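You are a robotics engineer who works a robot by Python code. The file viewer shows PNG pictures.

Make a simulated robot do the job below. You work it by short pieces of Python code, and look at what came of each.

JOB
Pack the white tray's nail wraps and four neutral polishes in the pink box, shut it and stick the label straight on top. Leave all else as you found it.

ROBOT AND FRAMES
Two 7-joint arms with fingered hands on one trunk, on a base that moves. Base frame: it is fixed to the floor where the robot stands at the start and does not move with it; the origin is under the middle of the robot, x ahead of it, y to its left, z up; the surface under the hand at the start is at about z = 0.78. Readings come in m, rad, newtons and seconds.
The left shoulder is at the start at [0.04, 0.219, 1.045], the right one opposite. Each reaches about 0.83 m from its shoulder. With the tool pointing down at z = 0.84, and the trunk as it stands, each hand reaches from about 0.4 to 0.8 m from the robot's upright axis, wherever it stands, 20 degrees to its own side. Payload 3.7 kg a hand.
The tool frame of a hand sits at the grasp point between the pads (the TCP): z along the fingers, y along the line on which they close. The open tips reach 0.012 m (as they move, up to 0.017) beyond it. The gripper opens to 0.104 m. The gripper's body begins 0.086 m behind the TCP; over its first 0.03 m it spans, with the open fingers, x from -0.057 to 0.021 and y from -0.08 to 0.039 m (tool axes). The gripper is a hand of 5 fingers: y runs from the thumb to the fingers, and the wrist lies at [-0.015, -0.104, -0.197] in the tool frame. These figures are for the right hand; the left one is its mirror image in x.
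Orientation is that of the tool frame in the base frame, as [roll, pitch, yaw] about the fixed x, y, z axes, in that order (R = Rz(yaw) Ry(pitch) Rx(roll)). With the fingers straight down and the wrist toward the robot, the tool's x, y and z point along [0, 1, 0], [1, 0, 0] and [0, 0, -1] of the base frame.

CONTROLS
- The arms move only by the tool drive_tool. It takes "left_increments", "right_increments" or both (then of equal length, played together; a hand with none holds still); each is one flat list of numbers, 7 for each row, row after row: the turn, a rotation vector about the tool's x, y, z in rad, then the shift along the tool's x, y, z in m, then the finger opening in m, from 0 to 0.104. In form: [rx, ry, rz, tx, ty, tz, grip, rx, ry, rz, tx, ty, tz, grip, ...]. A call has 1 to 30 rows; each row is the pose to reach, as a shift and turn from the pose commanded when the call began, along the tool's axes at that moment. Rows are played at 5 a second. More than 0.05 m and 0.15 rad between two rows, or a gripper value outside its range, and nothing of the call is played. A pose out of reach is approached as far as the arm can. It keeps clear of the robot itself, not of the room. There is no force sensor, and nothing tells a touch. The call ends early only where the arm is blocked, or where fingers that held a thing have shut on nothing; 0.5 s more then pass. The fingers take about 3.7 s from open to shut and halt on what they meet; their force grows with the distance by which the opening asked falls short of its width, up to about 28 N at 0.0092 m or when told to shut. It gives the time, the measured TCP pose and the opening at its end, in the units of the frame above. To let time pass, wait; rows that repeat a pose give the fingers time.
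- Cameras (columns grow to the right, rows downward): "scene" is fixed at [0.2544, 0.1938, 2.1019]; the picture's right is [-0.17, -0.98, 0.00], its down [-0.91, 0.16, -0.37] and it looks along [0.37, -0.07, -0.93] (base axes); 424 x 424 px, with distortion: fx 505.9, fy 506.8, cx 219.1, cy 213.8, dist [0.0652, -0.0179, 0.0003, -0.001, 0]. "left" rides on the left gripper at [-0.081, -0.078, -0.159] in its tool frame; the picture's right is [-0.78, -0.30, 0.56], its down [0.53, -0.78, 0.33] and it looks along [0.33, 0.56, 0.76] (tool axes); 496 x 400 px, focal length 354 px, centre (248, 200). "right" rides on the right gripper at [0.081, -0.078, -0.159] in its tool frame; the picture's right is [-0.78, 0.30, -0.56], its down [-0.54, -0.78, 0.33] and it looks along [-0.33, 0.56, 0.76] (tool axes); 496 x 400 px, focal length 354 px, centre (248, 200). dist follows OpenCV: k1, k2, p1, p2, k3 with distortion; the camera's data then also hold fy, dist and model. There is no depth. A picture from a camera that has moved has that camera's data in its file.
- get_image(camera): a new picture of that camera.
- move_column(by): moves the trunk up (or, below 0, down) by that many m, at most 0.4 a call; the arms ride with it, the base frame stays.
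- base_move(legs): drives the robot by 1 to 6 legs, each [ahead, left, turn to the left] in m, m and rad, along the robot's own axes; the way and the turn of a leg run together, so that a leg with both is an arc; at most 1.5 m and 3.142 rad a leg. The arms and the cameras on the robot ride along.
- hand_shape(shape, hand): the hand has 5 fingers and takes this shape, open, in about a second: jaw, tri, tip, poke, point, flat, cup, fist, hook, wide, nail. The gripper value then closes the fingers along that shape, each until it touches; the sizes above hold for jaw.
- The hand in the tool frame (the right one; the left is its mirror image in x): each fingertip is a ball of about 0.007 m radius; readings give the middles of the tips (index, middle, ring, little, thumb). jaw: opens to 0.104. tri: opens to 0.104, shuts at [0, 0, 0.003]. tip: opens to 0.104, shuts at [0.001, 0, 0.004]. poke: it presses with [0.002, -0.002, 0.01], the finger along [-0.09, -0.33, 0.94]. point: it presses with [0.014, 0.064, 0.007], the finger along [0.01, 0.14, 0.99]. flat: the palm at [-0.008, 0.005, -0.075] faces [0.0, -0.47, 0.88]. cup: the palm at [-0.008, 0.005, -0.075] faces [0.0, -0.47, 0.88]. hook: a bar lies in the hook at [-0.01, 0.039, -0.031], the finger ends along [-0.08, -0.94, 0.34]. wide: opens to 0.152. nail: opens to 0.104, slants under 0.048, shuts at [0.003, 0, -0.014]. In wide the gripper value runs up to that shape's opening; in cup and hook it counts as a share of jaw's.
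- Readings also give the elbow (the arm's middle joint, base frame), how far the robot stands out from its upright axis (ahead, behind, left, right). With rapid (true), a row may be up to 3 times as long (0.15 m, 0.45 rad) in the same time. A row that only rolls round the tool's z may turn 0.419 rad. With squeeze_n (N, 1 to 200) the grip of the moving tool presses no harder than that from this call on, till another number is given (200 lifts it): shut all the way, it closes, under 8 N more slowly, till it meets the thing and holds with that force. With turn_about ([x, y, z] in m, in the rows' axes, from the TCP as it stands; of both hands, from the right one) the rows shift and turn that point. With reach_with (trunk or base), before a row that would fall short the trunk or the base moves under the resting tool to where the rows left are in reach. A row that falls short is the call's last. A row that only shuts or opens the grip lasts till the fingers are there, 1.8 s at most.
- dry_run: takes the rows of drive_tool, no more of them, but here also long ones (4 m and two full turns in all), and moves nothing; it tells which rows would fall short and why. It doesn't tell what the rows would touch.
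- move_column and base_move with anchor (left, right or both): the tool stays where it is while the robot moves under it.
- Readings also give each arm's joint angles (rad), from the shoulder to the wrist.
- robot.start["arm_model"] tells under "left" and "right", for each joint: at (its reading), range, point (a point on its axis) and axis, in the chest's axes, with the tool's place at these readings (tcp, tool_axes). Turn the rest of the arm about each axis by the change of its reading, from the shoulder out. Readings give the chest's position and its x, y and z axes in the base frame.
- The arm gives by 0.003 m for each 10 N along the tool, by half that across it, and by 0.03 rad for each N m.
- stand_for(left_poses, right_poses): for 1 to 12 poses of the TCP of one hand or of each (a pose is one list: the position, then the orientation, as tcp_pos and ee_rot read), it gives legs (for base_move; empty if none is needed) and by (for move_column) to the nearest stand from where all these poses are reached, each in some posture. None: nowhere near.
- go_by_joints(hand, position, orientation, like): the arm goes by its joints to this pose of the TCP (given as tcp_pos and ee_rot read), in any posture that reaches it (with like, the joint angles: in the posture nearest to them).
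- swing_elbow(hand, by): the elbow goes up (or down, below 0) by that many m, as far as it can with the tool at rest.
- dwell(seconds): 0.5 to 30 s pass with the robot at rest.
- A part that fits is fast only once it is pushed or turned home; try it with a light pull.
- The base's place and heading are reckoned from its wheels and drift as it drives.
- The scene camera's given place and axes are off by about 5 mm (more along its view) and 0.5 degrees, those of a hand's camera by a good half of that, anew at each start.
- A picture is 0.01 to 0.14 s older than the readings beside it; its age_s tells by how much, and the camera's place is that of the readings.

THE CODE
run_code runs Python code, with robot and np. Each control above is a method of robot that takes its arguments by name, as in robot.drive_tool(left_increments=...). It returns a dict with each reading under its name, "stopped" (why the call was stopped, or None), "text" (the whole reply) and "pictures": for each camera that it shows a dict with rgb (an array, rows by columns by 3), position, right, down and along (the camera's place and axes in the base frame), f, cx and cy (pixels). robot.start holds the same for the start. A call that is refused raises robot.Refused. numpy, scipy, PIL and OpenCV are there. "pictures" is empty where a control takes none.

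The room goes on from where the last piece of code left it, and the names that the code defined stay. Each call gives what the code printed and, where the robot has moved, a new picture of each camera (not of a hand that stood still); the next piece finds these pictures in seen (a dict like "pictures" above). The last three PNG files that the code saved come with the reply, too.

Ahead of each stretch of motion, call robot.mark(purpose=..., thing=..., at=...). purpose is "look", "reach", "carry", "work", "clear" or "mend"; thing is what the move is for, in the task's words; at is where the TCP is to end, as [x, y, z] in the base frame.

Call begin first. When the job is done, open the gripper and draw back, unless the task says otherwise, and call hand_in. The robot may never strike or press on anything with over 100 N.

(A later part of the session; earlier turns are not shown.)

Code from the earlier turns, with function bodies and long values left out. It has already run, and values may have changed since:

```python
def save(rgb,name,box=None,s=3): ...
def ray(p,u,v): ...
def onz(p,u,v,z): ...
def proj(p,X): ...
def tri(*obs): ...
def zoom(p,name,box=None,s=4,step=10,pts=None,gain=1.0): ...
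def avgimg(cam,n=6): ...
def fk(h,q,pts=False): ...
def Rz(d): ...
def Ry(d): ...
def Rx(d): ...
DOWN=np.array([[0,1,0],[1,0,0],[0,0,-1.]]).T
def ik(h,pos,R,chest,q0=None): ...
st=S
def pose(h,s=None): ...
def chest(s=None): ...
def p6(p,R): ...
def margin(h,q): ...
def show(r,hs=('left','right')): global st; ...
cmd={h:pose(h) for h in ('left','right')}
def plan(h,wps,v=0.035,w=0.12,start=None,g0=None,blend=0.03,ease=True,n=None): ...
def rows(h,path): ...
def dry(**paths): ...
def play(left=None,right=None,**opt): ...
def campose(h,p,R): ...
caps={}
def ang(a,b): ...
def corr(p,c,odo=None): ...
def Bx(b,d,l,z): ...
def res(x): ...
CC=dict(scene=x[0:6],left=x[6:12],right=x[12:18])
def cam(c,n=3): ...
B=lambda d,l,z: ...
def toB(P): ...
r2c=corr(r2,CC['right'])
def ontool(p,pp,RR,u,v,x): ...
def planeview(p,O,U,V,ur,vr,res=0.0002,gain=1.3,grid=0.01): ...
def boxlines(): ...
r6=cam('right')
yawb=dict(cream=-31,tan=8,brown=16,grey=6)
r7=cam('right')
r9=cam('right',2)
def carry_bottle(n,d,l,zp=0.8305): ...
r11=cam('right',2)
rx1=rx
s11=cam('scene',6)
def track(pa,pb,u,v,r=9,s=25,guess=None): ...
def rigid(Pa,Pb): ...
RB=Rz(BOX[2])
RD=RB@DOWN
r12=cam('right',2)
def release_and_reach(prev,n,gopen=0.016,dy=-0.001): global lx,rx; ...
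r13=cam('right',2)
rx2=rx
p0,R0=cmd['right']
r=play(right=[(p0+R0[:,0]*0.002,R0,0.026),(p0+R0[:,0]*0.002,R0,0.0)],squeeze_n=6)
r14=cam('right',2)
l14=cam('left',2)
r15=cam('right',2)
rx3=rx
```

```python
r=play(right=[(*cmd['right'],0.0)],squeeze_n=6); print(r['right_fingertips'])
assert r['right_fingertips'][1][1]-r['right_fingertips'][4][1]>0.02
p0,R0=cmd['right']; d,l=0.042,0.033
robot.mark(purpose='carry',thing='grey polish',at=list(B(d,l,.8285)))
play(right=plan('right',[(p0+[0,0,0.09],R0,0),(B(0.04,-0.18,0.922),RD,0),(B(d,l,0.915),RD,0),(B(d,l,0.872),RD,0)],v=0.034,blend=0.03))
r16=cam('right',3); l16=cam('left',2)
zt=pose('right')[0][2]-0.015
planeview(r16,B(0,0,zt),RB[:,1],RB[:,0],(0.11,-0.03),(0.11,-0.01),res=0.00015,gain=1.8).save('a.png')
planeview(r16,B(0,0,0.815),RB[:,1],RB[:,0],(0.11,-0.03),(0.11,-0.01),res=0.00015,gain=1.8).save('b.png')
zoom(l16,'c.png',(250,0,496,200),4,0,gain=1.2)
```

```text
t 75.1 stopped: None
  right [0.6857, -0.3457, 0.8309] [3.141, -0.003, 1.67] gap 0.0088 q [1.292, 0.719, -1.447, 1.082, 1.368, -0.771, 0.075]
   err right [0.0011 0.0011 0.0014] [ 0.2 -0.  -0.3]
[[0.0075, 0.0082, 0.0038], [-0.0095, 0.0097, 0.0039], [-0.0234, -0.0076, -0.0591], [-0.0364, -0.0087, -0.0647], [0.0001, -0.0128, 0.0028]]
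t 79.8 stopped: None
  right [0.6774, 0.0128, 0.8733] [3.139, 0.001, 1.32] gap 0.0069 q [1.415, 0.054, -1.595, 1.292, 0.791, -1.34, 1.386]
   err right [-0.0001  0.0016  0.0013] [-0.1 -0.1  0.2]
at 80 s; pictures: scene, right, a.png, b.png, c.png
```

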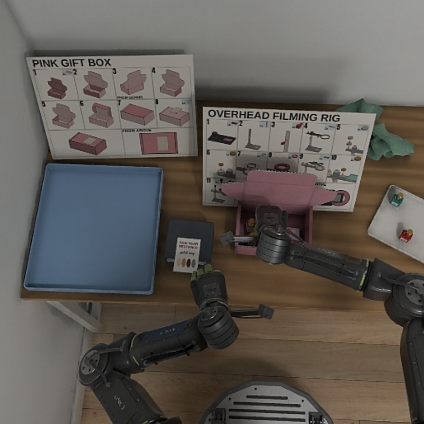

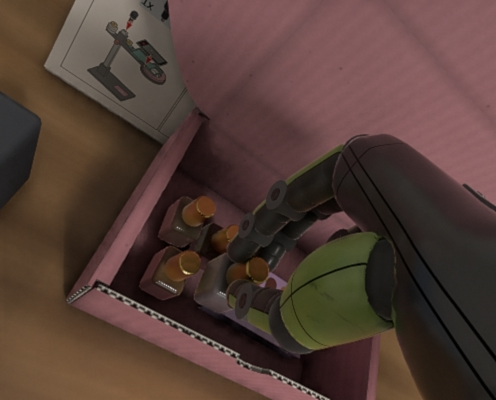

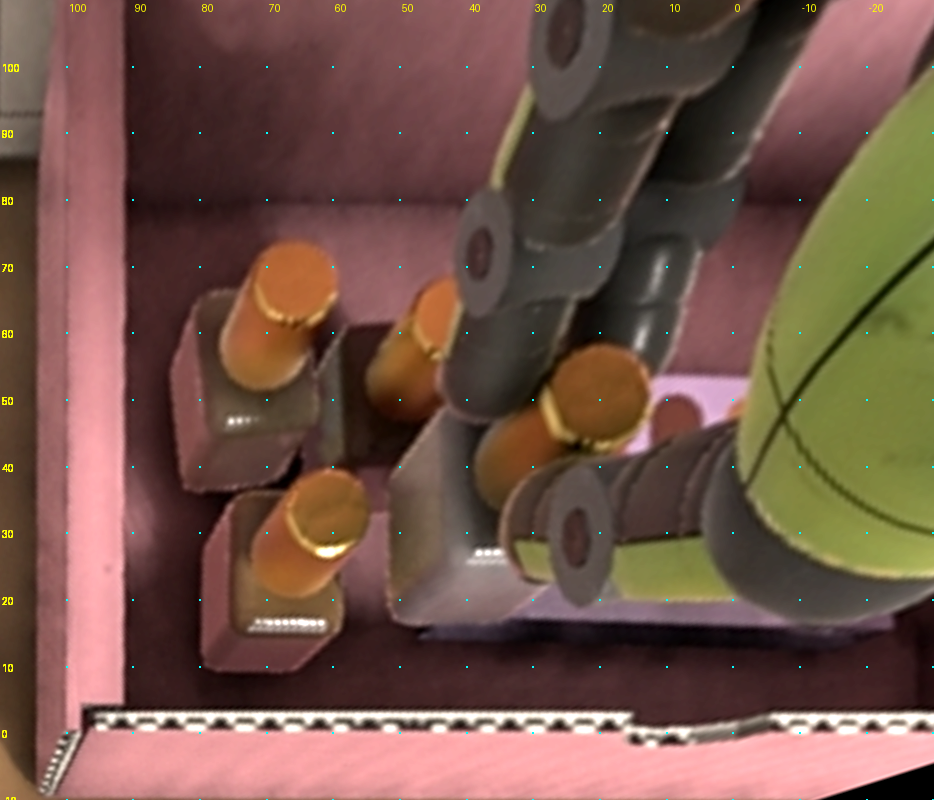

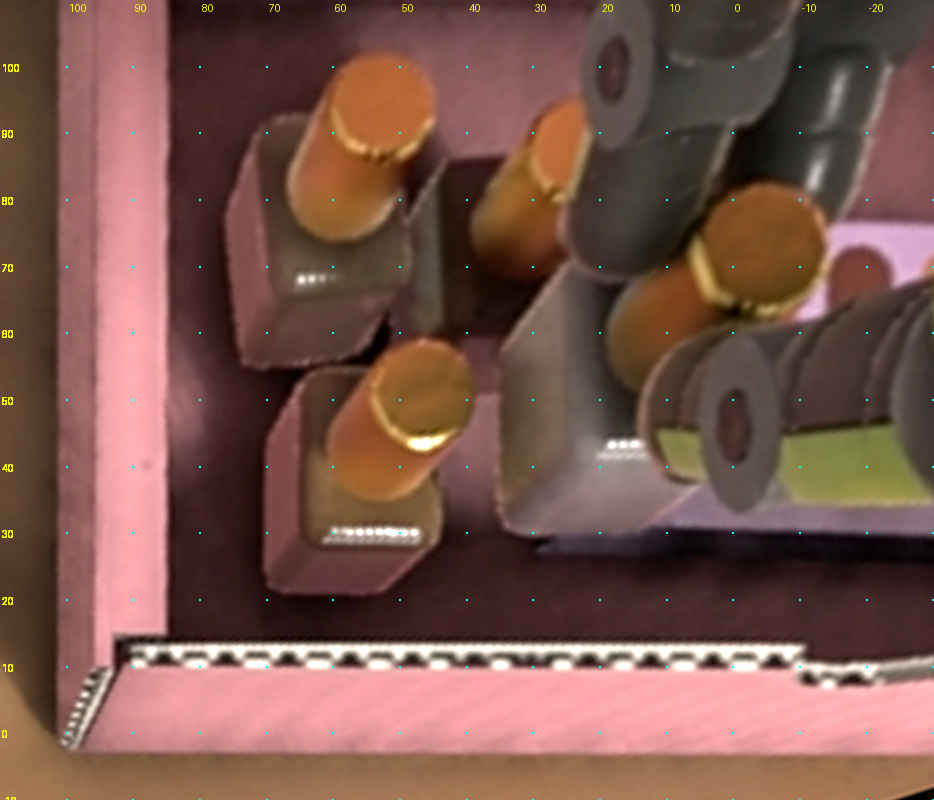

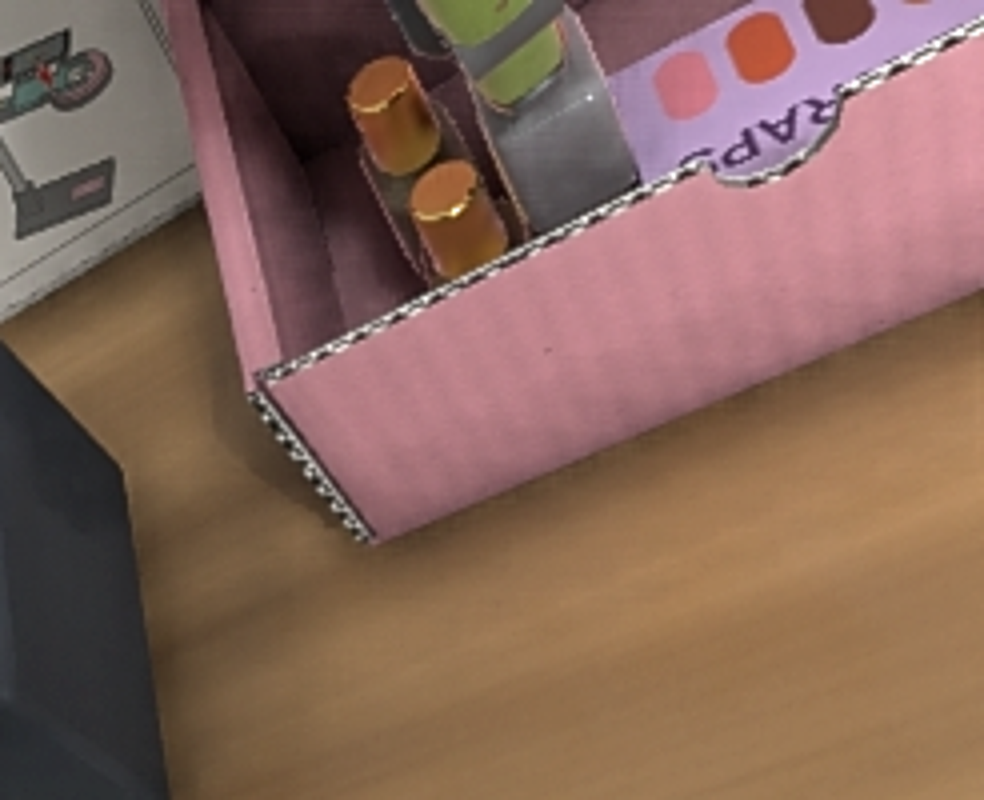

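```python
play(right=plan('right',[(B(0.0425,0.034,0.858),RD,0),(B(0.0425,0.034,0.8285),RD,0)],v=0.012,blend=0))
r17=cam('right',2)
print(st['right_fingertips'])
release_and_reach('grey',None,gopen=0.016,dy=-0.001)
rx4=cam('right',4); s17=cam('scene',6); l17=cam('left',3)
zoom(rx4,'a.png',None,2.6,20,gain=1.5)
zoom(rx3,'b.png',None,2.6,20,gain=1.5)
```

```text
t 81.1 stopped: None
  right [0.6786, 0.0109, 0.8314] [3.139, 0.001, 1.318] gap 0.0069 q [1.356, 0.038, -1.648, 1.237, 0.744, -1.269, 1.414]
   err right [ 0.0004 -0.0012  0.0029] [-0.1 -0.1  0.1]
[[0.0076, 0.0088, 0.0036], [-0.0095, 0.0097, 0.0039], [-0.0247, -0.0057, -0.0637], [-0.036, -0.0066, -0.0688], [-0.0012, -0.014, 0.0022]]
t 83.0 stopped: None
  right [0.6766, 0.012, 0.8812] [3.14, 0.001, 1.32] gap 0.0166 q [1.424, 0.054, -1.583, 1.293, 0.798, -1.353, 1.375]
   err right [-0.0007 -0.0003  0.0027] [-0.1 -0.1  0.2]
at 83 s; pictures: scene, right, a.png, b.png
```

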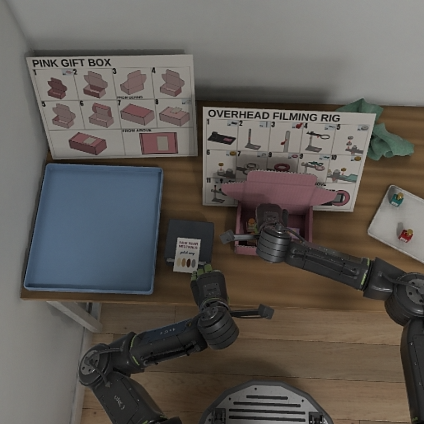

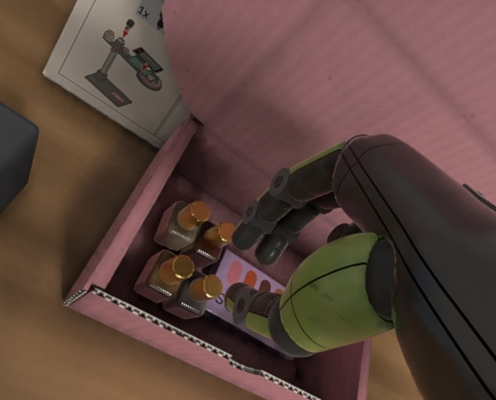

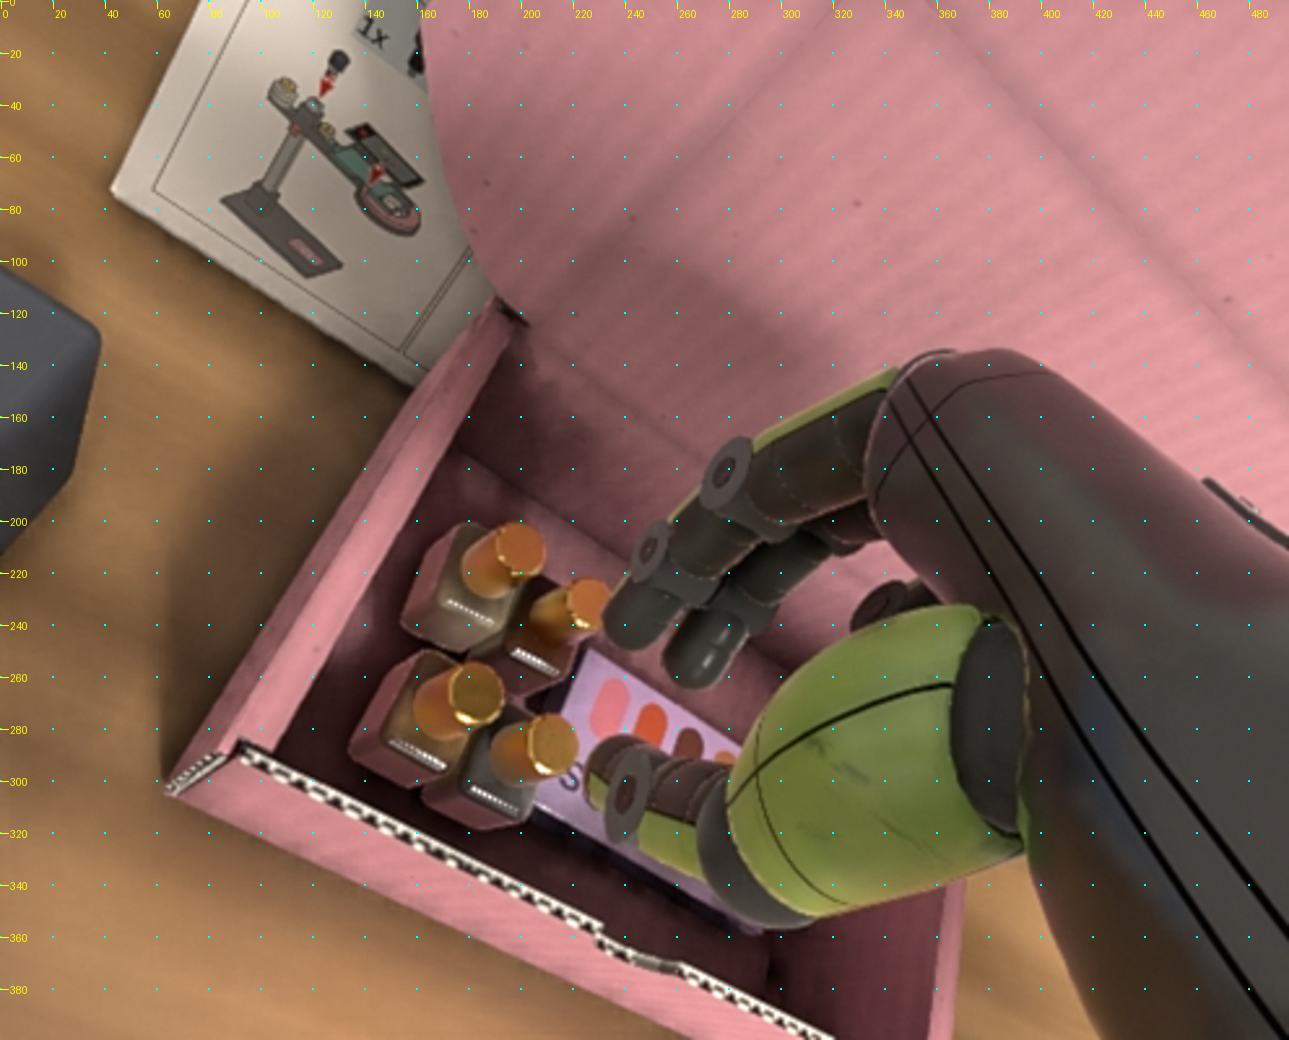

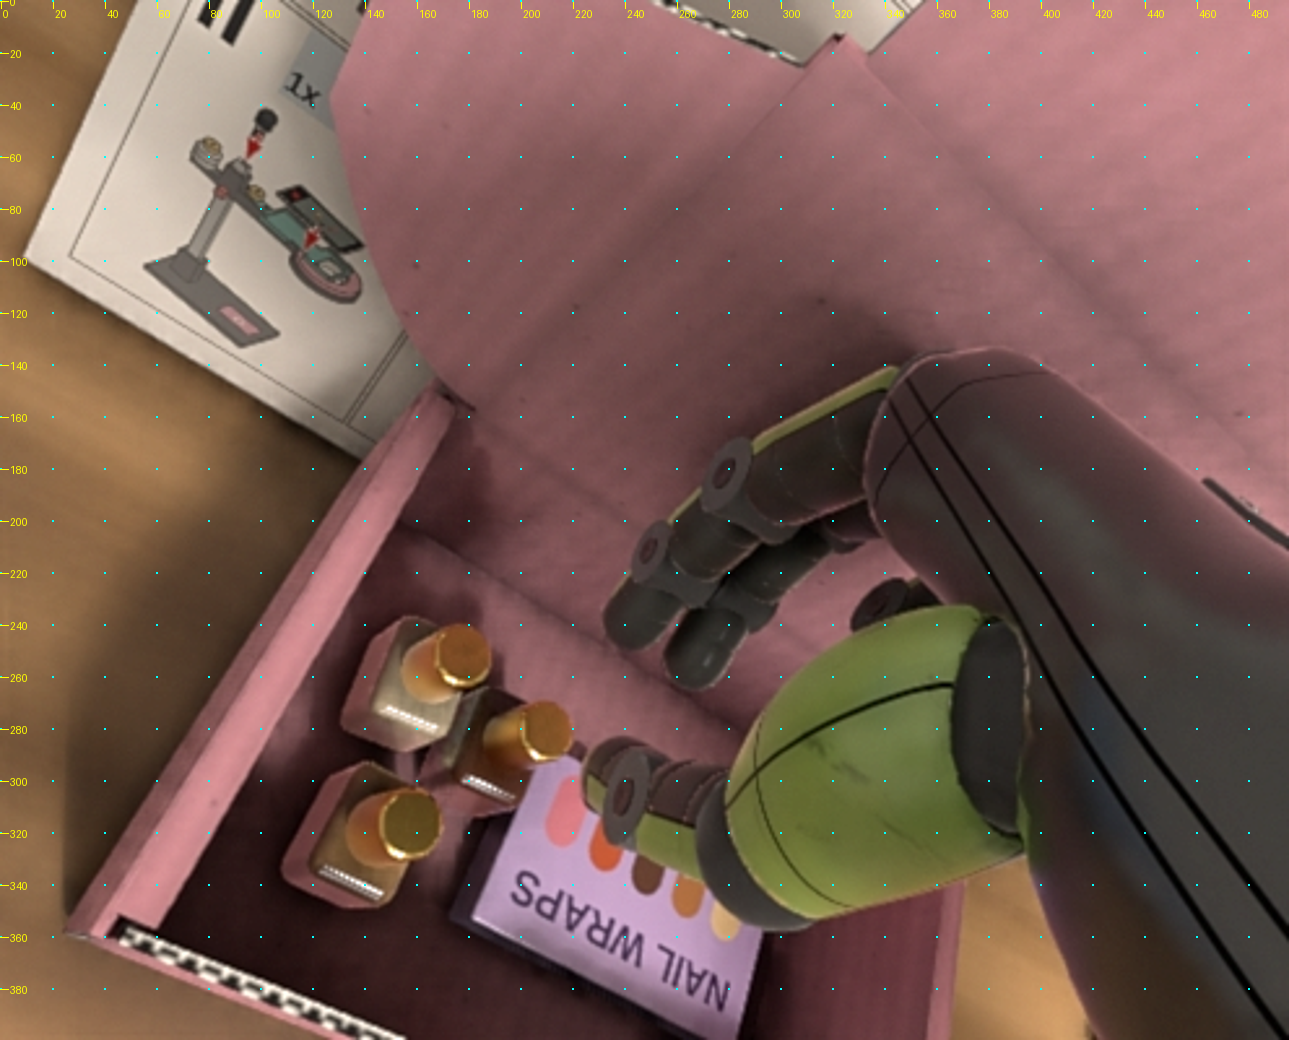

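```python
def T(n,*o):
    X,e=tri(*o); print(n,toB(X),e); return toB(X)
T('lid corner L',(rx1,376,60.5),(rx2,374,19.5),(rx3,323,12.5),(s11,243.5,180))
T('wing root top',(rx1,360.5,69.5),(rx2,361.5,29),(rx3,308.5,25))
T('flap root',(rx1,386,67),(rx2,384,25),(rx3,334,21))
T('wing tip top',(rx1,226,6),(s11,221.3,183.3))
T('wing tip low',(rx1,183.5,71),(rx2,197.5,37),(rx3,126.5,37),(s11,220.5,190.5))
T('wing root low',(rx1,219,178),(rx2,229,145),(rx3,182,157),(rx4,203,124.5))
T('speck wing',(rx1,206.5,128.5),(rx2,218.3,95),(rx3,159.3,101.7),(rx4,187,70))
T('speck lid',(rx2,358.7,105.3),(rx3,315.5,115.3),(rx4,329.3,77.7))
T('speck lid2',(rx2,272.3,108.7),(rx3,221,118),(rx4,242.7,83.5))
T('speck flap',(rx3,476,158.7),(rx4,471.7,114.7))
T('rim speck',(rx3,81.7,308.3),(rx4,121.3,249.3),(r14,110,295.3),(r12,204,252))
T('front wall L',(rx3,45.5,352),(rx4,91.5,284),(rx2,134,304.5),(rx1,101,364))
for a,b in [((202,205.3),(203,106.5)),((352.5,211),(376,112.5))]:
    P=toB(onz(s11,*a,0.782)); print('sheet bottom',P,[toB(onz(s11,*b,z)) for z in (0.95,1.0,1.05)])
s18=s11
planeview(rx1,B(0.127,0,0),RB[:,1],np.array([0,0,1]),(0.17,-0.03),(1.04,0.83),gain=1.6).save('a.png')
planeview(s11,B(0.127,0,0),RB[:,1],np.array([0,0,1]),(0.17,-0.17),(1.08,0.78),res=0.0003,gain=1.6).save('b.png')
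```

```text
lid corner L [0.1283 0.0893 0.9763] [0.0021, 0.0015, 0.0001, 0.0033]
wing root top [0.1209 0.091  0.9727] [0.0005, 0.0008, 0.0006]
flap root [0.1195 0.0862 0.9807] [0.0005, 0.0007, 0.0004]
wing tip top [0.1301 0.1458 0.9477] [0.0014, 0.0014]
wing tip low [0.1288 0.146  0.9064] [0.0021, 0.0009, 0.0003, 0.0032]
wing root low [0.129  0.0889 0.8523] [0.0006, 0.0004, 0.0009, 0.0004]
speck wing [0.1259 0.1176 0.8859] [0.0008, 0.0003, 0.0012, 0.0008]
speck lid [0.129  0.0577 0.9403] [0.0007, 0.0009, 0.0005]
speck lid2 [0.1287 0.0884 0.9013] [0.0006, 0.0008, 0.0004]
speck flap [ 0.1376 -0.012   0.9744] [0.0001, 0.0001]
rim speck [0.0256 0.0946 0.855 ] [0.0013, 0.0008, 0.0006, 0.0015]
front wall L [0.0048 0.098  0.8522] [0.0012, 0.0008, 0.0002, 0.0009]
sheet bottom [0.1351 0.2024 0.782 ] [array([0.3509, 0.2138, 0.95  ]), array([0.3177, 0.2091, 1.    ]), array([0.2846, 0.2044, 1.05  ])]
sheet bottom [ 0.1513 -0.2211  0.782 ] [array([ 0.3666, -0.2452,  0.95  ]), array([ 0.3328, -0.23  ,  1.    ]), array([ 0.299 , -0.2149,  1.05  ])]
at 83 s; pictures: a.png, b.png
```

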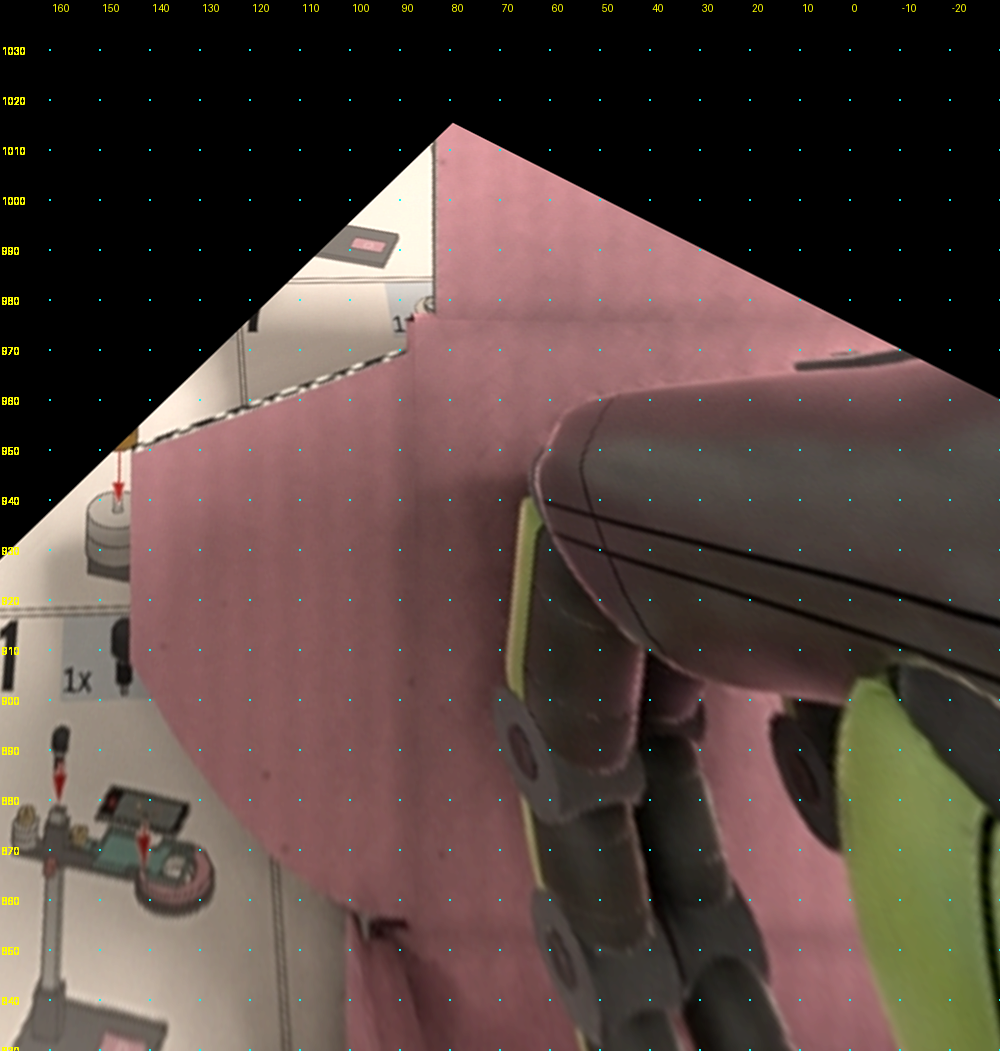

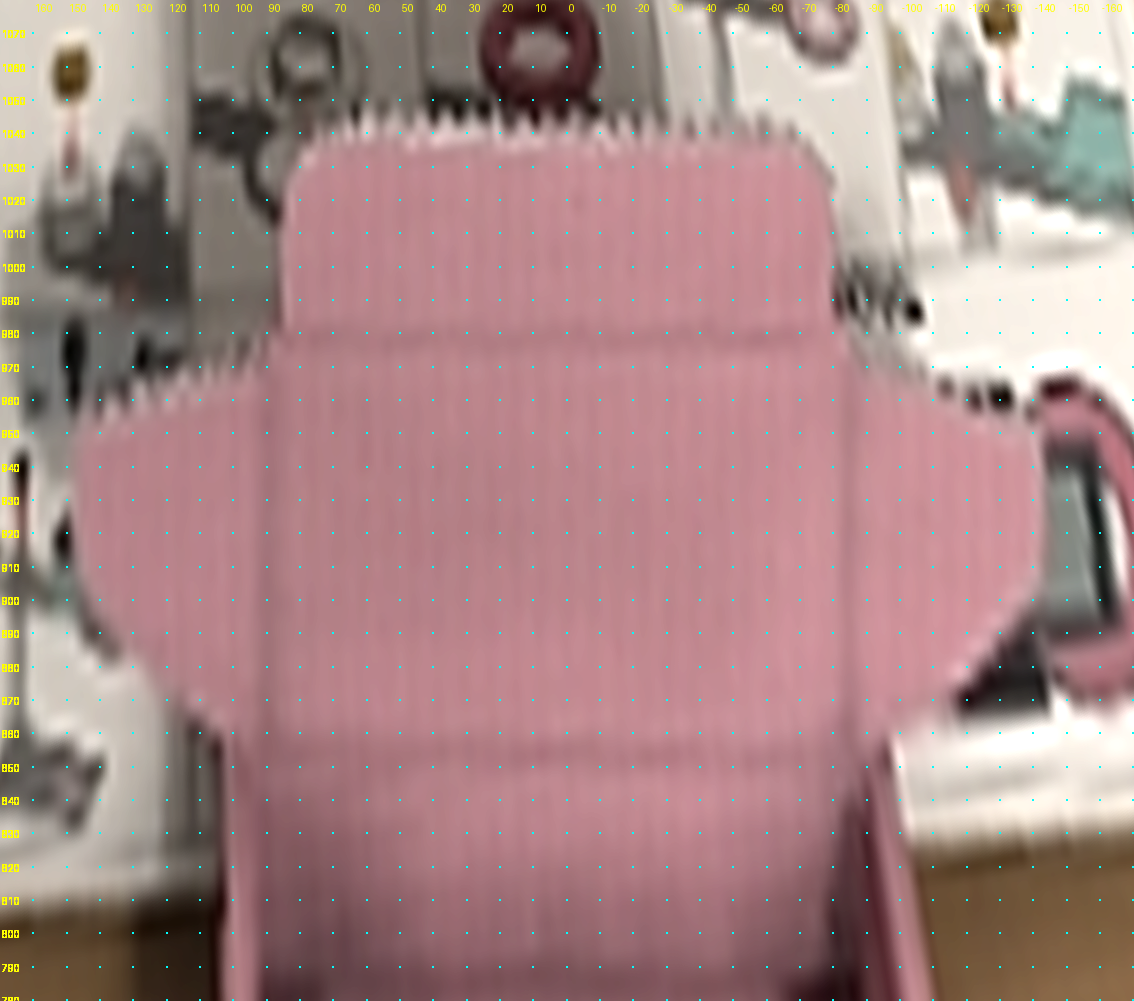

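```python
def camtool(h,p):
    # tool pose that belongs to a corrected hand picture
    c=corr(campose(h,np.zeros(3),np.eye(3)),CC[h]); A=np.array([c['right'],c['down'],c['along']]).T; Bm=np.array([p['right'],p['down'],p['along']]).T
    R=Bm@np.linalg.inv(A); return p['position']-R@c['position'],R
for nm,p,dip,pip,ip in [('g.098',r7,(267.5,171.5),(290,163),(219,367)),('g.054',r6,(263,189),(290.5,163.5),(230,340)),('g.033',r15,(253,201),(282.5,173),(237,322)),('g.017',rx3,(249,211),(278,181),(239,305)),('g.004',r9,(243,228),(274,200),(243,299))]:
    tp=camtool('right',p); print(nm,'DIP',ontool(p,*tp,*dip,0.0155),'PIP',ontool(p,*tp,*pip,0.017),'IP',ontool(p,*tp,*ip,0.009))
def lerp(g,gs,vs): return np.array([np.interp(g,gs,[v[i] for v in vs]) for i in range(len(vs[0]))])
```

```text
g.098 DIP [ 0.0155  0.0528 -0.0125] PIP [ 0.017   0.0441 -0.0376] IP [ 0.009  -0.054  -0.0188]
g.054 DIP [ 0.0155  0.0384 -0.0147] PIP [ 0.017   0.0433 -0.0383] IP [ 0.009  -0.0431 -0.0206]
g.033 DIP [ 0.0155  0.0328 -0.0078] PIP [ 0.017   0.0394 -0.0333] IP [ 0.009  -0.0353 -0.0215]
g.017 DIP [ 0.0155  0.0259 -0.0074] PIP [ 0.017   0.0349 -0.0314] IP [ 0.009  -0.0272 -0.0184]
g.004 DIP [ 0.0155  0.0144 -0.0078] PIP [ 0.017   0.0214 -0.0337] IP [ 0.009  -0.0246 -0.0203]
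at 83 s; pictures: none, as the robot has not moved
```

```python
shape={'left':'jaw','right':'tri'}
def seg(a,b,ra,rb=None,tag=''):
    a=np.array(a,float);b=np.array(b,float);rb=ra if rb is None else rb
    n=max(2,int(np.linalg.norm(b-a)/(0.5*min(ra,rb)))+1)
    return [(a+(b-a)*t,ra+(rb-ra)*t,tag) for t in np.linspace(0,1,n)]
def handmodel(h,g,sh=None):
    sh=sh or shape[h]; Sx=[]
    gs=[0,.017,.033,.054,.104]
    tip=lerp(g,gs,[(.007,.004),(.017,.004),(.025,.004),(.035,.004),(.059,.003)])
    dip=lerp(g,gs,[(.017,-.007),(.027,-.007),(.034,-.008),(.042,-.011),(.058,-.013)])
    pip=lerp(g,gs,[(.028,-.028),(.039,-.028),(.044,-.029),(.049,-.032),(.052,-.034)])
    tt=lerp(g,gs,[(-.008,.003),(-.018,.003),(-.026,.003),(-.036,.003),(-.06,.002)])
    ip=lerp(g,gs,[(-.019,-.018),(-.027,-.018),(-.034,-.019),(-.042,-.019),(-.055,-.019)])
    tm=lerp(g,gs,[(-.028,-.043),(-.032,-.043),(-.036,-.044),(-.04,-.045),(-.046,-.045)])
    xs=[.009,-.009] if sh=='tri' else ([.002,-.011] if sh in('tip','poke') else [.006,-.011])
    for i,(x,xm,dy,dz) in enumerate([(xs[0],.011,0,0),(xs[1],-.009,.007,0),(-.028,-.028,.004,-.004),(-.043,-.047,-.002,-.015)]):
        m=(xm,.03-(.006 if i==3 else 0),-.063-(.004 if i==3 else 0)); n='f%d'%i
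        if (sh=='tri' and i>1) or (sh in('tip','poke','point') and i>0):
            Sx+=seg(m,(xm+.002,.04,-.03),.009,tag=n+'c')+seg((xm+.002,.04,-.03),(xm+.003,.01,-.025),.008,tag=n+'c')+seg((xm+.003,.01,-.025),(xm+.004,-.007,-.052),.007,tag=n+'c')
        else:
            Sx+=seg(m,((x+xm)/2,pip[0]+dy,pip[1]+dz*.6),.0095,.0085,n+'p')+seg(((x+xm)/2,pip[0]+dy,pip[1]+dz*.6),(x,dip[0]+dy/2,dip[1]+dz),.0085,.0075,n+'m')+seg((x,dip[0]+dy/2,dip[1]+dz),(x,tip[0],tip[1]+dz),.0072,.007,n+'t')
    Sx+=seg((0,*tt),(0,*ip),.0075,.009,'tht')+seg((0,*ip),(0,*tm),.009,.012,'thm')+seg((0,tm[0]+.007,-.057),(0,-.028,-.085),.02,.02,'thenar')
    for x in np.linspace(-.043,.009,5): Sx+=seg((x,.026,-.069),(x,-.04,-.112),.015,.016,'palm')
    Sx+=seg((-.015,-.058,-.137),(-.015,-.104,-.197),.033,.045,'wrist')
    Sx+=seg((.081,-.08,-.164),(.087,-.09,-.177),.022,tag='cam')+seg((.02,-.07,-.15),(.08,-.085,-.17),.01,tag='cam')
    C=np.array([s[0] for s in Sx]); 
    if h=='left': C[:,0]*=-1
    return C,np.array([s[1] for s in Sx]),[s[2] for s in Sx]
HD,HZ,LL,LW,FL=0.129,0.853,0.123,0.088,0.058
WING=np.array([(0.003,0),(0.004,0.012),(0.02,0.03),(0.035,0.043),(0.054,0.056),(0.097,0.056),(0.117,0)])
FLAP=np.array([(0,-.083),(.046,-.083),(.055,-.078),(.058,-.068),(.058,.068),(.055,.078),(.046,.083),(0,.083)])
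def panels(a=90,tl=0,tr=0,ps=0,extra=True):
    A=np.radians; e=np.array([-np.cos(A(a)),0,np.sin(A(a))]); ni=np.array([-np.sin(A(a)),0,-np.cos(A(a))]); L=np.array([0,1.,0]); H=np.array([HD,0,HZ]); Z=np.array([0,0,1.]); X=np.array([1.,0,0])
    rect=lambda a,b,c,d:np.array([(a,c),(b,c),(b,d),(a,d)])
    P=dict(lid=(H,e,L,rect(0,LL,-LW,LW)),wl=(H+LW*L,e,np.cos(A(tl))*L+np.sin(A(tl))*ni,WING),wr=(H-LW*L,e,-np.cos(A(tr))*L+np.sin(A(tr))*ni,WING),flap=(H+LL*e,np.cos(A(ps))*e+np.sin(A(ps))*ni,L,FLAP))
    if extra:
        P.update(front=(np.array([.003,0,0]),L,Z,rect(-.1,.1,.782,.853)),sl=(np.array([0,.096,0]),X,Z,rect(0,.13,.782,.853)),sr=(np.array([0,-.096,0]),X,Z,rect(0,.13,.782,.853)),
          sheet=(np.array([.14,0,.782]),np.array([.52,0,.854]),L,rect(0,.31,-.225,.205)),table=(np.array([0,0,.781]),X,L,rect(-.125,.5,-.8,.65)))
        o=toB([0.6153,0.157,0.852]); Q=RB.T@Rz(-15)
        P['block']=(o,Q[:,0],Q[:,1],rect(0,.118,0,.118))
    return P
def dpanel(C,pan):
    O,U,V,poly=pan; N=np.cross(U,V); q=np.c_[(C-O)@U,(C-O)@V]; hgt=(C-O)@N
    d2=np.full(len(C),9.); sg=[]
    for a,b in zip(poly,np.roll(poly,-1,0)):
        t=np.clip((q-a)@(b-a)/((b-a)@(b-a)),0,1); d2=np.minimum(d2,((q-a-t[:,None]*(b-a))**2).sum(1)); sg.append((b-a)[0]*(q-a)[:,1]-(b-a)[1]*(q-a)[:,0])
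    sg=np.array(sg); ins=(sg>=0).all(0)|(sg<=0).all(0)
    return np.sqrt(np.where(ins,0,d2)+hgt**2)-0.0015
def clear(h,p,R,g,P,lim=0.012,sh=None):
    C,rr,tg=handmodel(h,g,sh); C=toB(p+C@R.T); out=[]; tg=np.array(tg)
    for k,pan in P.items():
        d=dpanel(C,pan)-rr
        for t in set(tg[d<lim]): out.append((round(d[tg==t].min()*1000,1),k,str(t)))
    return ' '.join('%s/%s:%g'%(k,t,d) for d,k,t in sorted(out))
def hh(l,r):
    Cl,rl,tl=handmodel('left',l[2]); Cr,rr,tr=handmodel('right',r[2])
    D=np.linalg.norm((l[0]+Cl@l[1].T)[:,None]-(r[0]+Cr@r[1].T)[None],axis=2)-rl[:,None]-rr[None]; i,j=np.unravel_index(D.argmin(),D.shape)
    return round(float(D.min())*1000),tl[i],tr[j]
def plines(P): return [[B(*(O+a*U+b*V)) for a,b in list(poly)+[poly[0]]] for O,U,V,poly in P.values()]
SG={'left':1,'right':-1}
def ori(h,roll=0,pitch=0,yaw=0):
    s=-SG[h]; return RB@Rz(yaw*s)@Rx(roll*s)@Ry(-pitch)@DOWN
def tipoff(h,g,f=0):
    C,r,t=handmodel(h,g); t=np.array(t)
    return C[t=='tht'][0] if f==4 else C[t=='f%dt'%f][-1]
def wingpose(h,th,g=0.06,z=0.915,off=0.0085,r=None):
    s=SG[h]; t=np.radians(th); u=np.array([-np.sin(t),s*np.cos(t)]); n=np.array([np.cos(t),s*np.sin(t)])
    r=r or np.interp(th,[0,80,140],[.043,.046,.039])
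    q=np.array([HD,s*LW])+r*u+off*n
    R=ori(h,np.interp(th,[0,90,140],[35,35,30]),np.interp(th,[0,40,140],[0,5,45]))
    return B(q[0],q[1],z)-R@tipoff(h,g),R,g
for h in ('right','left'):
    q=st[h+'_joint angles']
    for th in (-15,0,20,40,60,90,120,140,155):
        w=wingpose(h,th); q,e=ik(h,w[0],w[1],chest(),q)
        print(h,th,round(e,3),margin(h,q),toB(w[0]),clear(h,*w,panels(90,max(th,0),max(th,0))))
print([hh(wingpose('left',t),wingpose('right',t)) for t in (0,60,90,120,140,155)])
print(toB(pose('left')[0]),toB(pose('right')[0]))
```

```text
right -15 0.0 (1.08, 1) [ 0.1105 -0.1369  0.913 ] wr/f0t:10.8 wr/f1t:10.8
right 0 0.0 (1.04, 3) [ 0.0996 -0.1406  0.913 ] wr/f0t:-0 wr/f1t:0.4 wr/f0m:5.5 wr/f0p:8.6 wr/f1m:11.8
right 20 0.0 (0.93, 3) [ 0.084  -0.1407  0.9117] wr/f0t:-0 wr/f1t:5.3 wr/f0m:7.6
right 40 0.0 (0.82, 3) [ 0.0688 -0.1352  0.9103] wr/f0t:0 wr/f0m:8.8 wr/f1t:9.5
right 60 0.0 (0.69, 3) [ 0.0563 -0.1226  0.906 ] wr/f0t:-0 wr/f0m:8.7
right 90 0.0 (0.61, 3) [ 0.0482 -0.0967  0.8996] wr/f0t:-0 wr/f0m:8.8
right 120 0.0 (0.67, 3) [ 0.0564 -0.0719  0.8935] wr/f0t:-0 wr/f0m:8.8
right 140 0.0 (0.78, 3) [ 0.0679 -0.0594  0.8897] wr/f0t:-0 wr/f0m:9.2 wr/f1t:10
right 155 0.0 (0.78, 1) [ 0.0753 -0.052   0.8897] wr/f0t:0 wr/f1t:6.6 wr/f0m:8.5
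left -15 0.0 (0.81, 5) [0.1105 0.1345 0.9147] wl/f0t:10.8 wl/f1t:10.8
left 0 0.0 (0.79, 5) [0.0996 0.1381 0.9147] wl/f0t:-0 wl/f1t:0.2 wl/f0m:5.5 wl/f0p:7.8 wl/f1m:11.4
left 20 0.0 (0.82, 5) [0.084  0.1382 0.9134] wl/f0t:-0 wl/f1t:4.9 wl/f0m:7.6 wl/f0p:11.9
left 40 0.0 (0.84, 5) [0.0688 0.1328 0.912 ] wl/f0t:-0 wl/f0m:8.8 wl/f1t:9
left 60 0.0 (0.78, 3) [0.0563 0.1202 0.9077] wl/f0t:-0 wl/f0m:8.7
left 90 0.0 (0.64, 3) [0.0482 0.0942 0.9013] wl/f0t:-0 wl/f0m:8.8
left 120 0.0 (0.54, 1) [0.0564 0.0693 0.8951] wl/f0t:-0 wl/f0m:8.8
left 140 0.0 (0.4, 1) [0.0679 0.0568 0.8912] wl/f0t:0 wl/f0m:9.2 wl/f1t:9.5
left 155 0.0 (0.37, 1) [0.0753 0.0494 0.8912] wl/f0t:0 wl/f1t:6.2 wl/f0m:8.5
[(248, 'f0t', 'f0t'), (215, 'tht', 'tht'), (145, 'cam', 'cam'), (42, 'cam', 'cam'), (-17, 'cam', 'cam'), (-32, 'cam', 'cam')]
[-0.1451  0.1334  0.9092] [0.0409 0.0335 0.8812]
at 83 s; pictures: none, as the robot has not moved
```

```python
def wingpose(h,th,g=0.06,z=0.915,off=0.0085,r=None):
    s=SG[h]; t=np.radians(th); u=np.array([-np.sin(t),s*np.cos(t)]); n=np.array([np.cos(t),s*np.sin(t)])
    r=r or np.interp(th,[0,80,140],[.043,.046,.039])
    q=np.array([HD,s*LW])+r*u+off*n
    R=ori(h,np.interp(th,[0,60,140],[35,37,50]),np.interp(th,[0,40,140],[0,5,42]))
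    return B(q[0],q[1],z)-R@tipoff(h,g),R,g
print([hh(wingpose('left',t),wingpose('right',t)) for t in (120,140,155)])
for h in SG: print(clear(h,*wingpose(h,140),panels(90,140,140)))
wr=wingpose('right',0); wl=wingpose('left',-8)
pr=plan('right',[(B(0.04,-0.02,0.915),ori('right',8),0.03),(B(0.045,-0.18,0.92),wr[1],0.06),(B(0.118,-0.178,0.915),wr[1],None),(B(0.116,-0.14,0.913),None,None),wr],v=0.028,blend=0.025)
pl=plan('left',[(B(0.0,0.178,0.93),ori('left',25),0.07),(B(0.118,0.176,0.917),wl[1],0.06),(B(0.116,0.138,0.915),None,None),wl],blend=0.025,n=len(pr))
for a,b in zip(pl,pr): print(hh(a,b),'|',clear('left',*a,panels(),0.02),'|',clear('right',*b,panels(),0.02))
dry(left=pl+[pl[-1]]*4,right=pr+[wingpose('right',t) for t in (10,20,30,40)])
```

```text
[(82, 'tht', 'tht'), (44, 'tht', 'tht'), (30, 'tht', 'tht')]
wl/f0t:0 wl/f1t:7 wl/f0m:11.3
wr/f0t:-0 wr/f1t:7.4 wr/f0m:11.3
(68, 'palm', 'cam') |  | 
(80, 'cam', 'cam') |  | 
(75, 'cam', 'cam') |  | 
(106, 'cam', 'cam') |  | 
(157, 'cam', 'cam') |  | 
(217, 'cam', 'cam') |  | 
(273, 'cam', 'cam') |  | 
(309, 'f0t', 'f0t') |  | 
(324, 'f0t', 'f0t') |  | 
(325, 'f0t', 'f0t') | wl/f0t:17.3 | wr/f0t:18.1
(318, 'f0t', 'f0t') | wl/f0t:19.9 | wr/f0t:19.4
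(285, 'f0t', 'f0t') | wl/f0t:18.4 | wr/f0t:17.6
(248, 'f0t', 'f0t') | wl/f0t:13 wl/f1t:13.1 wl/f0p:18.1 wl/f0m:18.5 | wr/f0t:9.8 wr/f1t:10 wr/f0m:15.4 wr/f0p:15.9
(246, 'f0t', 'f0t') | wl/f0t:5.9 wl/f1t:5.9 wl/f0m:11.4 wl/f0p:11.6 wl/f2t:14.2 wl/f1m:16.2 wl/palm:19.8 | wr/f0t:-0 wr/f1t:0.4 wr/f0m:5.5 wr/f0p:8.6 wr/f1m:11.8
every row is in reach
left fingertips at the last pose, as now bent (base frame): [[0.819, 0.075, 0.916], [0.823, 0.088, 0.905], [0.828, 0.104, 0.898], [0.831, 0.127, 0.905], [0.707, 0.11, 0.913]]
right fingertips at the last pose, as now bent (base frame): [[0.678, -0.153, 0.915], [0.675, -0.167, 0.904], [0.637, -0.206, 0.941], [0.632, -0.219, 0.939], [0.647, -0.152, 0.908]]
at 83 s; pictures: scene
```

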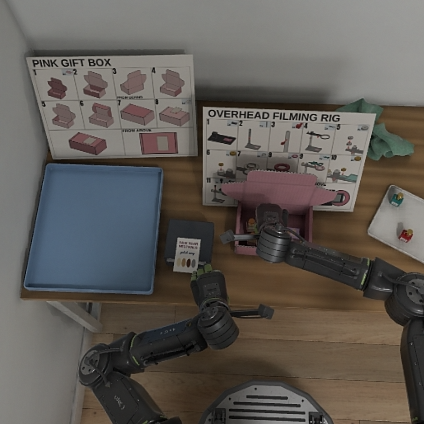

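```python
wr=wingpose('right',-8)
pr=plan('right',[(B(0.04,-0.02,0.915),ori('right',8),0.03),(B(0.045,-0.18,0.92),wr[1],0.06),(B(0.12,-0.18,0.915),wr[1],None),(B(0.118,-0.14,0.913),None,None),wr],blend=0.025,n=17)
pl=plan('left',[(B(0.0,0.18,0.93),ori('left',25),0.07),(B(0.12,0.178,0.917),wl[1],0.06),(B(0.118,0.138,0.915),None,None),wl],blend=0.025,n=17)
robot.mark(purpose='reach',thing='pink box lid wings',at=list(wr[0]))
play(left=pl,right=pr,squeeze_n=200)
def snap(n=3): return dict(left=cam('left',n),right=cam('right',n),scene=cam('scene',n+2),st=st)
A0=snap(); print(st['left_fingertips'],st['right_fingertips'])
robot.mark(purpose='work',thing='pink box right wing',at=list(wingpose('right',50)[0]))
play(right=[wingpose('right',t) for t in (0,10,20,30,40,50)])
A1=snap(); print(st['right_fingertips'])
def view(A,a=90,tl=0,tr=0,ps=0,ov=True):
    L=plines(panels(a,tl,tr,ps,False))+boxlines()[:1] if ov else None
    zoom(A['left'],'a.png',None,2.4,20,gain=1.2,pts=L); zoom(A['right'],'b.png',None,2.4,20,gain=1.3,pts=L)
    zoom(A['scene'],'c.png',(195,150,355,280),7,10,gain=1.5,pts=L)
view(A1,90,0,50,0)
```

```text
t 87.4 stopped: None
  left [0.7649, 0.0963, 0.913] [-3.139, 0.606, 1.323] gap 0.0609 q [0.881, 0.501, -0.501, 1.286, 1.079, -1.134, 0.449]
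  right [0.696, -0.1714, 0.9146] [-3.139, -0.613, 1.316] gap 0.0587 q [1.288, 0.705, -1.374, 1.45, 1.22, -0.705, 1.044]
   err left [-0.0001  0.0008 -0.0017] [0.3 0.  0.3]
   err right [ 0.0002 -0.0002  0.0016] [0.1 0.1 0. ]
[[-0.0057, 0.0369, 0.0041], [0.0117, 0.0369, 0.0037], [0.0274, 0.0379, 0.0002], [0.043, 0.0407, -0.0114], [0.0003, -0.0375, 0.0028]] [[0.0092, 0.0361, 0.0039], [-0.0093, 0.0362, 0.0036], [-0.0239, -0.0066, -0.055], [-0.0356, -0.0091, -0.0596], [0.0001, -0.0385, 0.0032]]
t 89.1 stopped: None
  right [0.6558, -0.1508, 0.9101] [2.991, -0.638, 1.315] gap 0.0588 q [1.154, 0.808, -1.333, 1.77, 0.7, -0.716, 1.522]
   err right [-0.0003  0.0003  0.002 ] [-0.1  0.1 -0.1]
[[0.0092, 0.0361, 0.0039], [-0.0093, 0.0362, 0.0036], [-0.0239, -0.0066, -0.055], [-0.0356, -0.0091, -0.0596], [0.0001, -0.0385, 0.0032]]
at 89 s; pictures: scene, right, left, a.png, b.png, c.png
```

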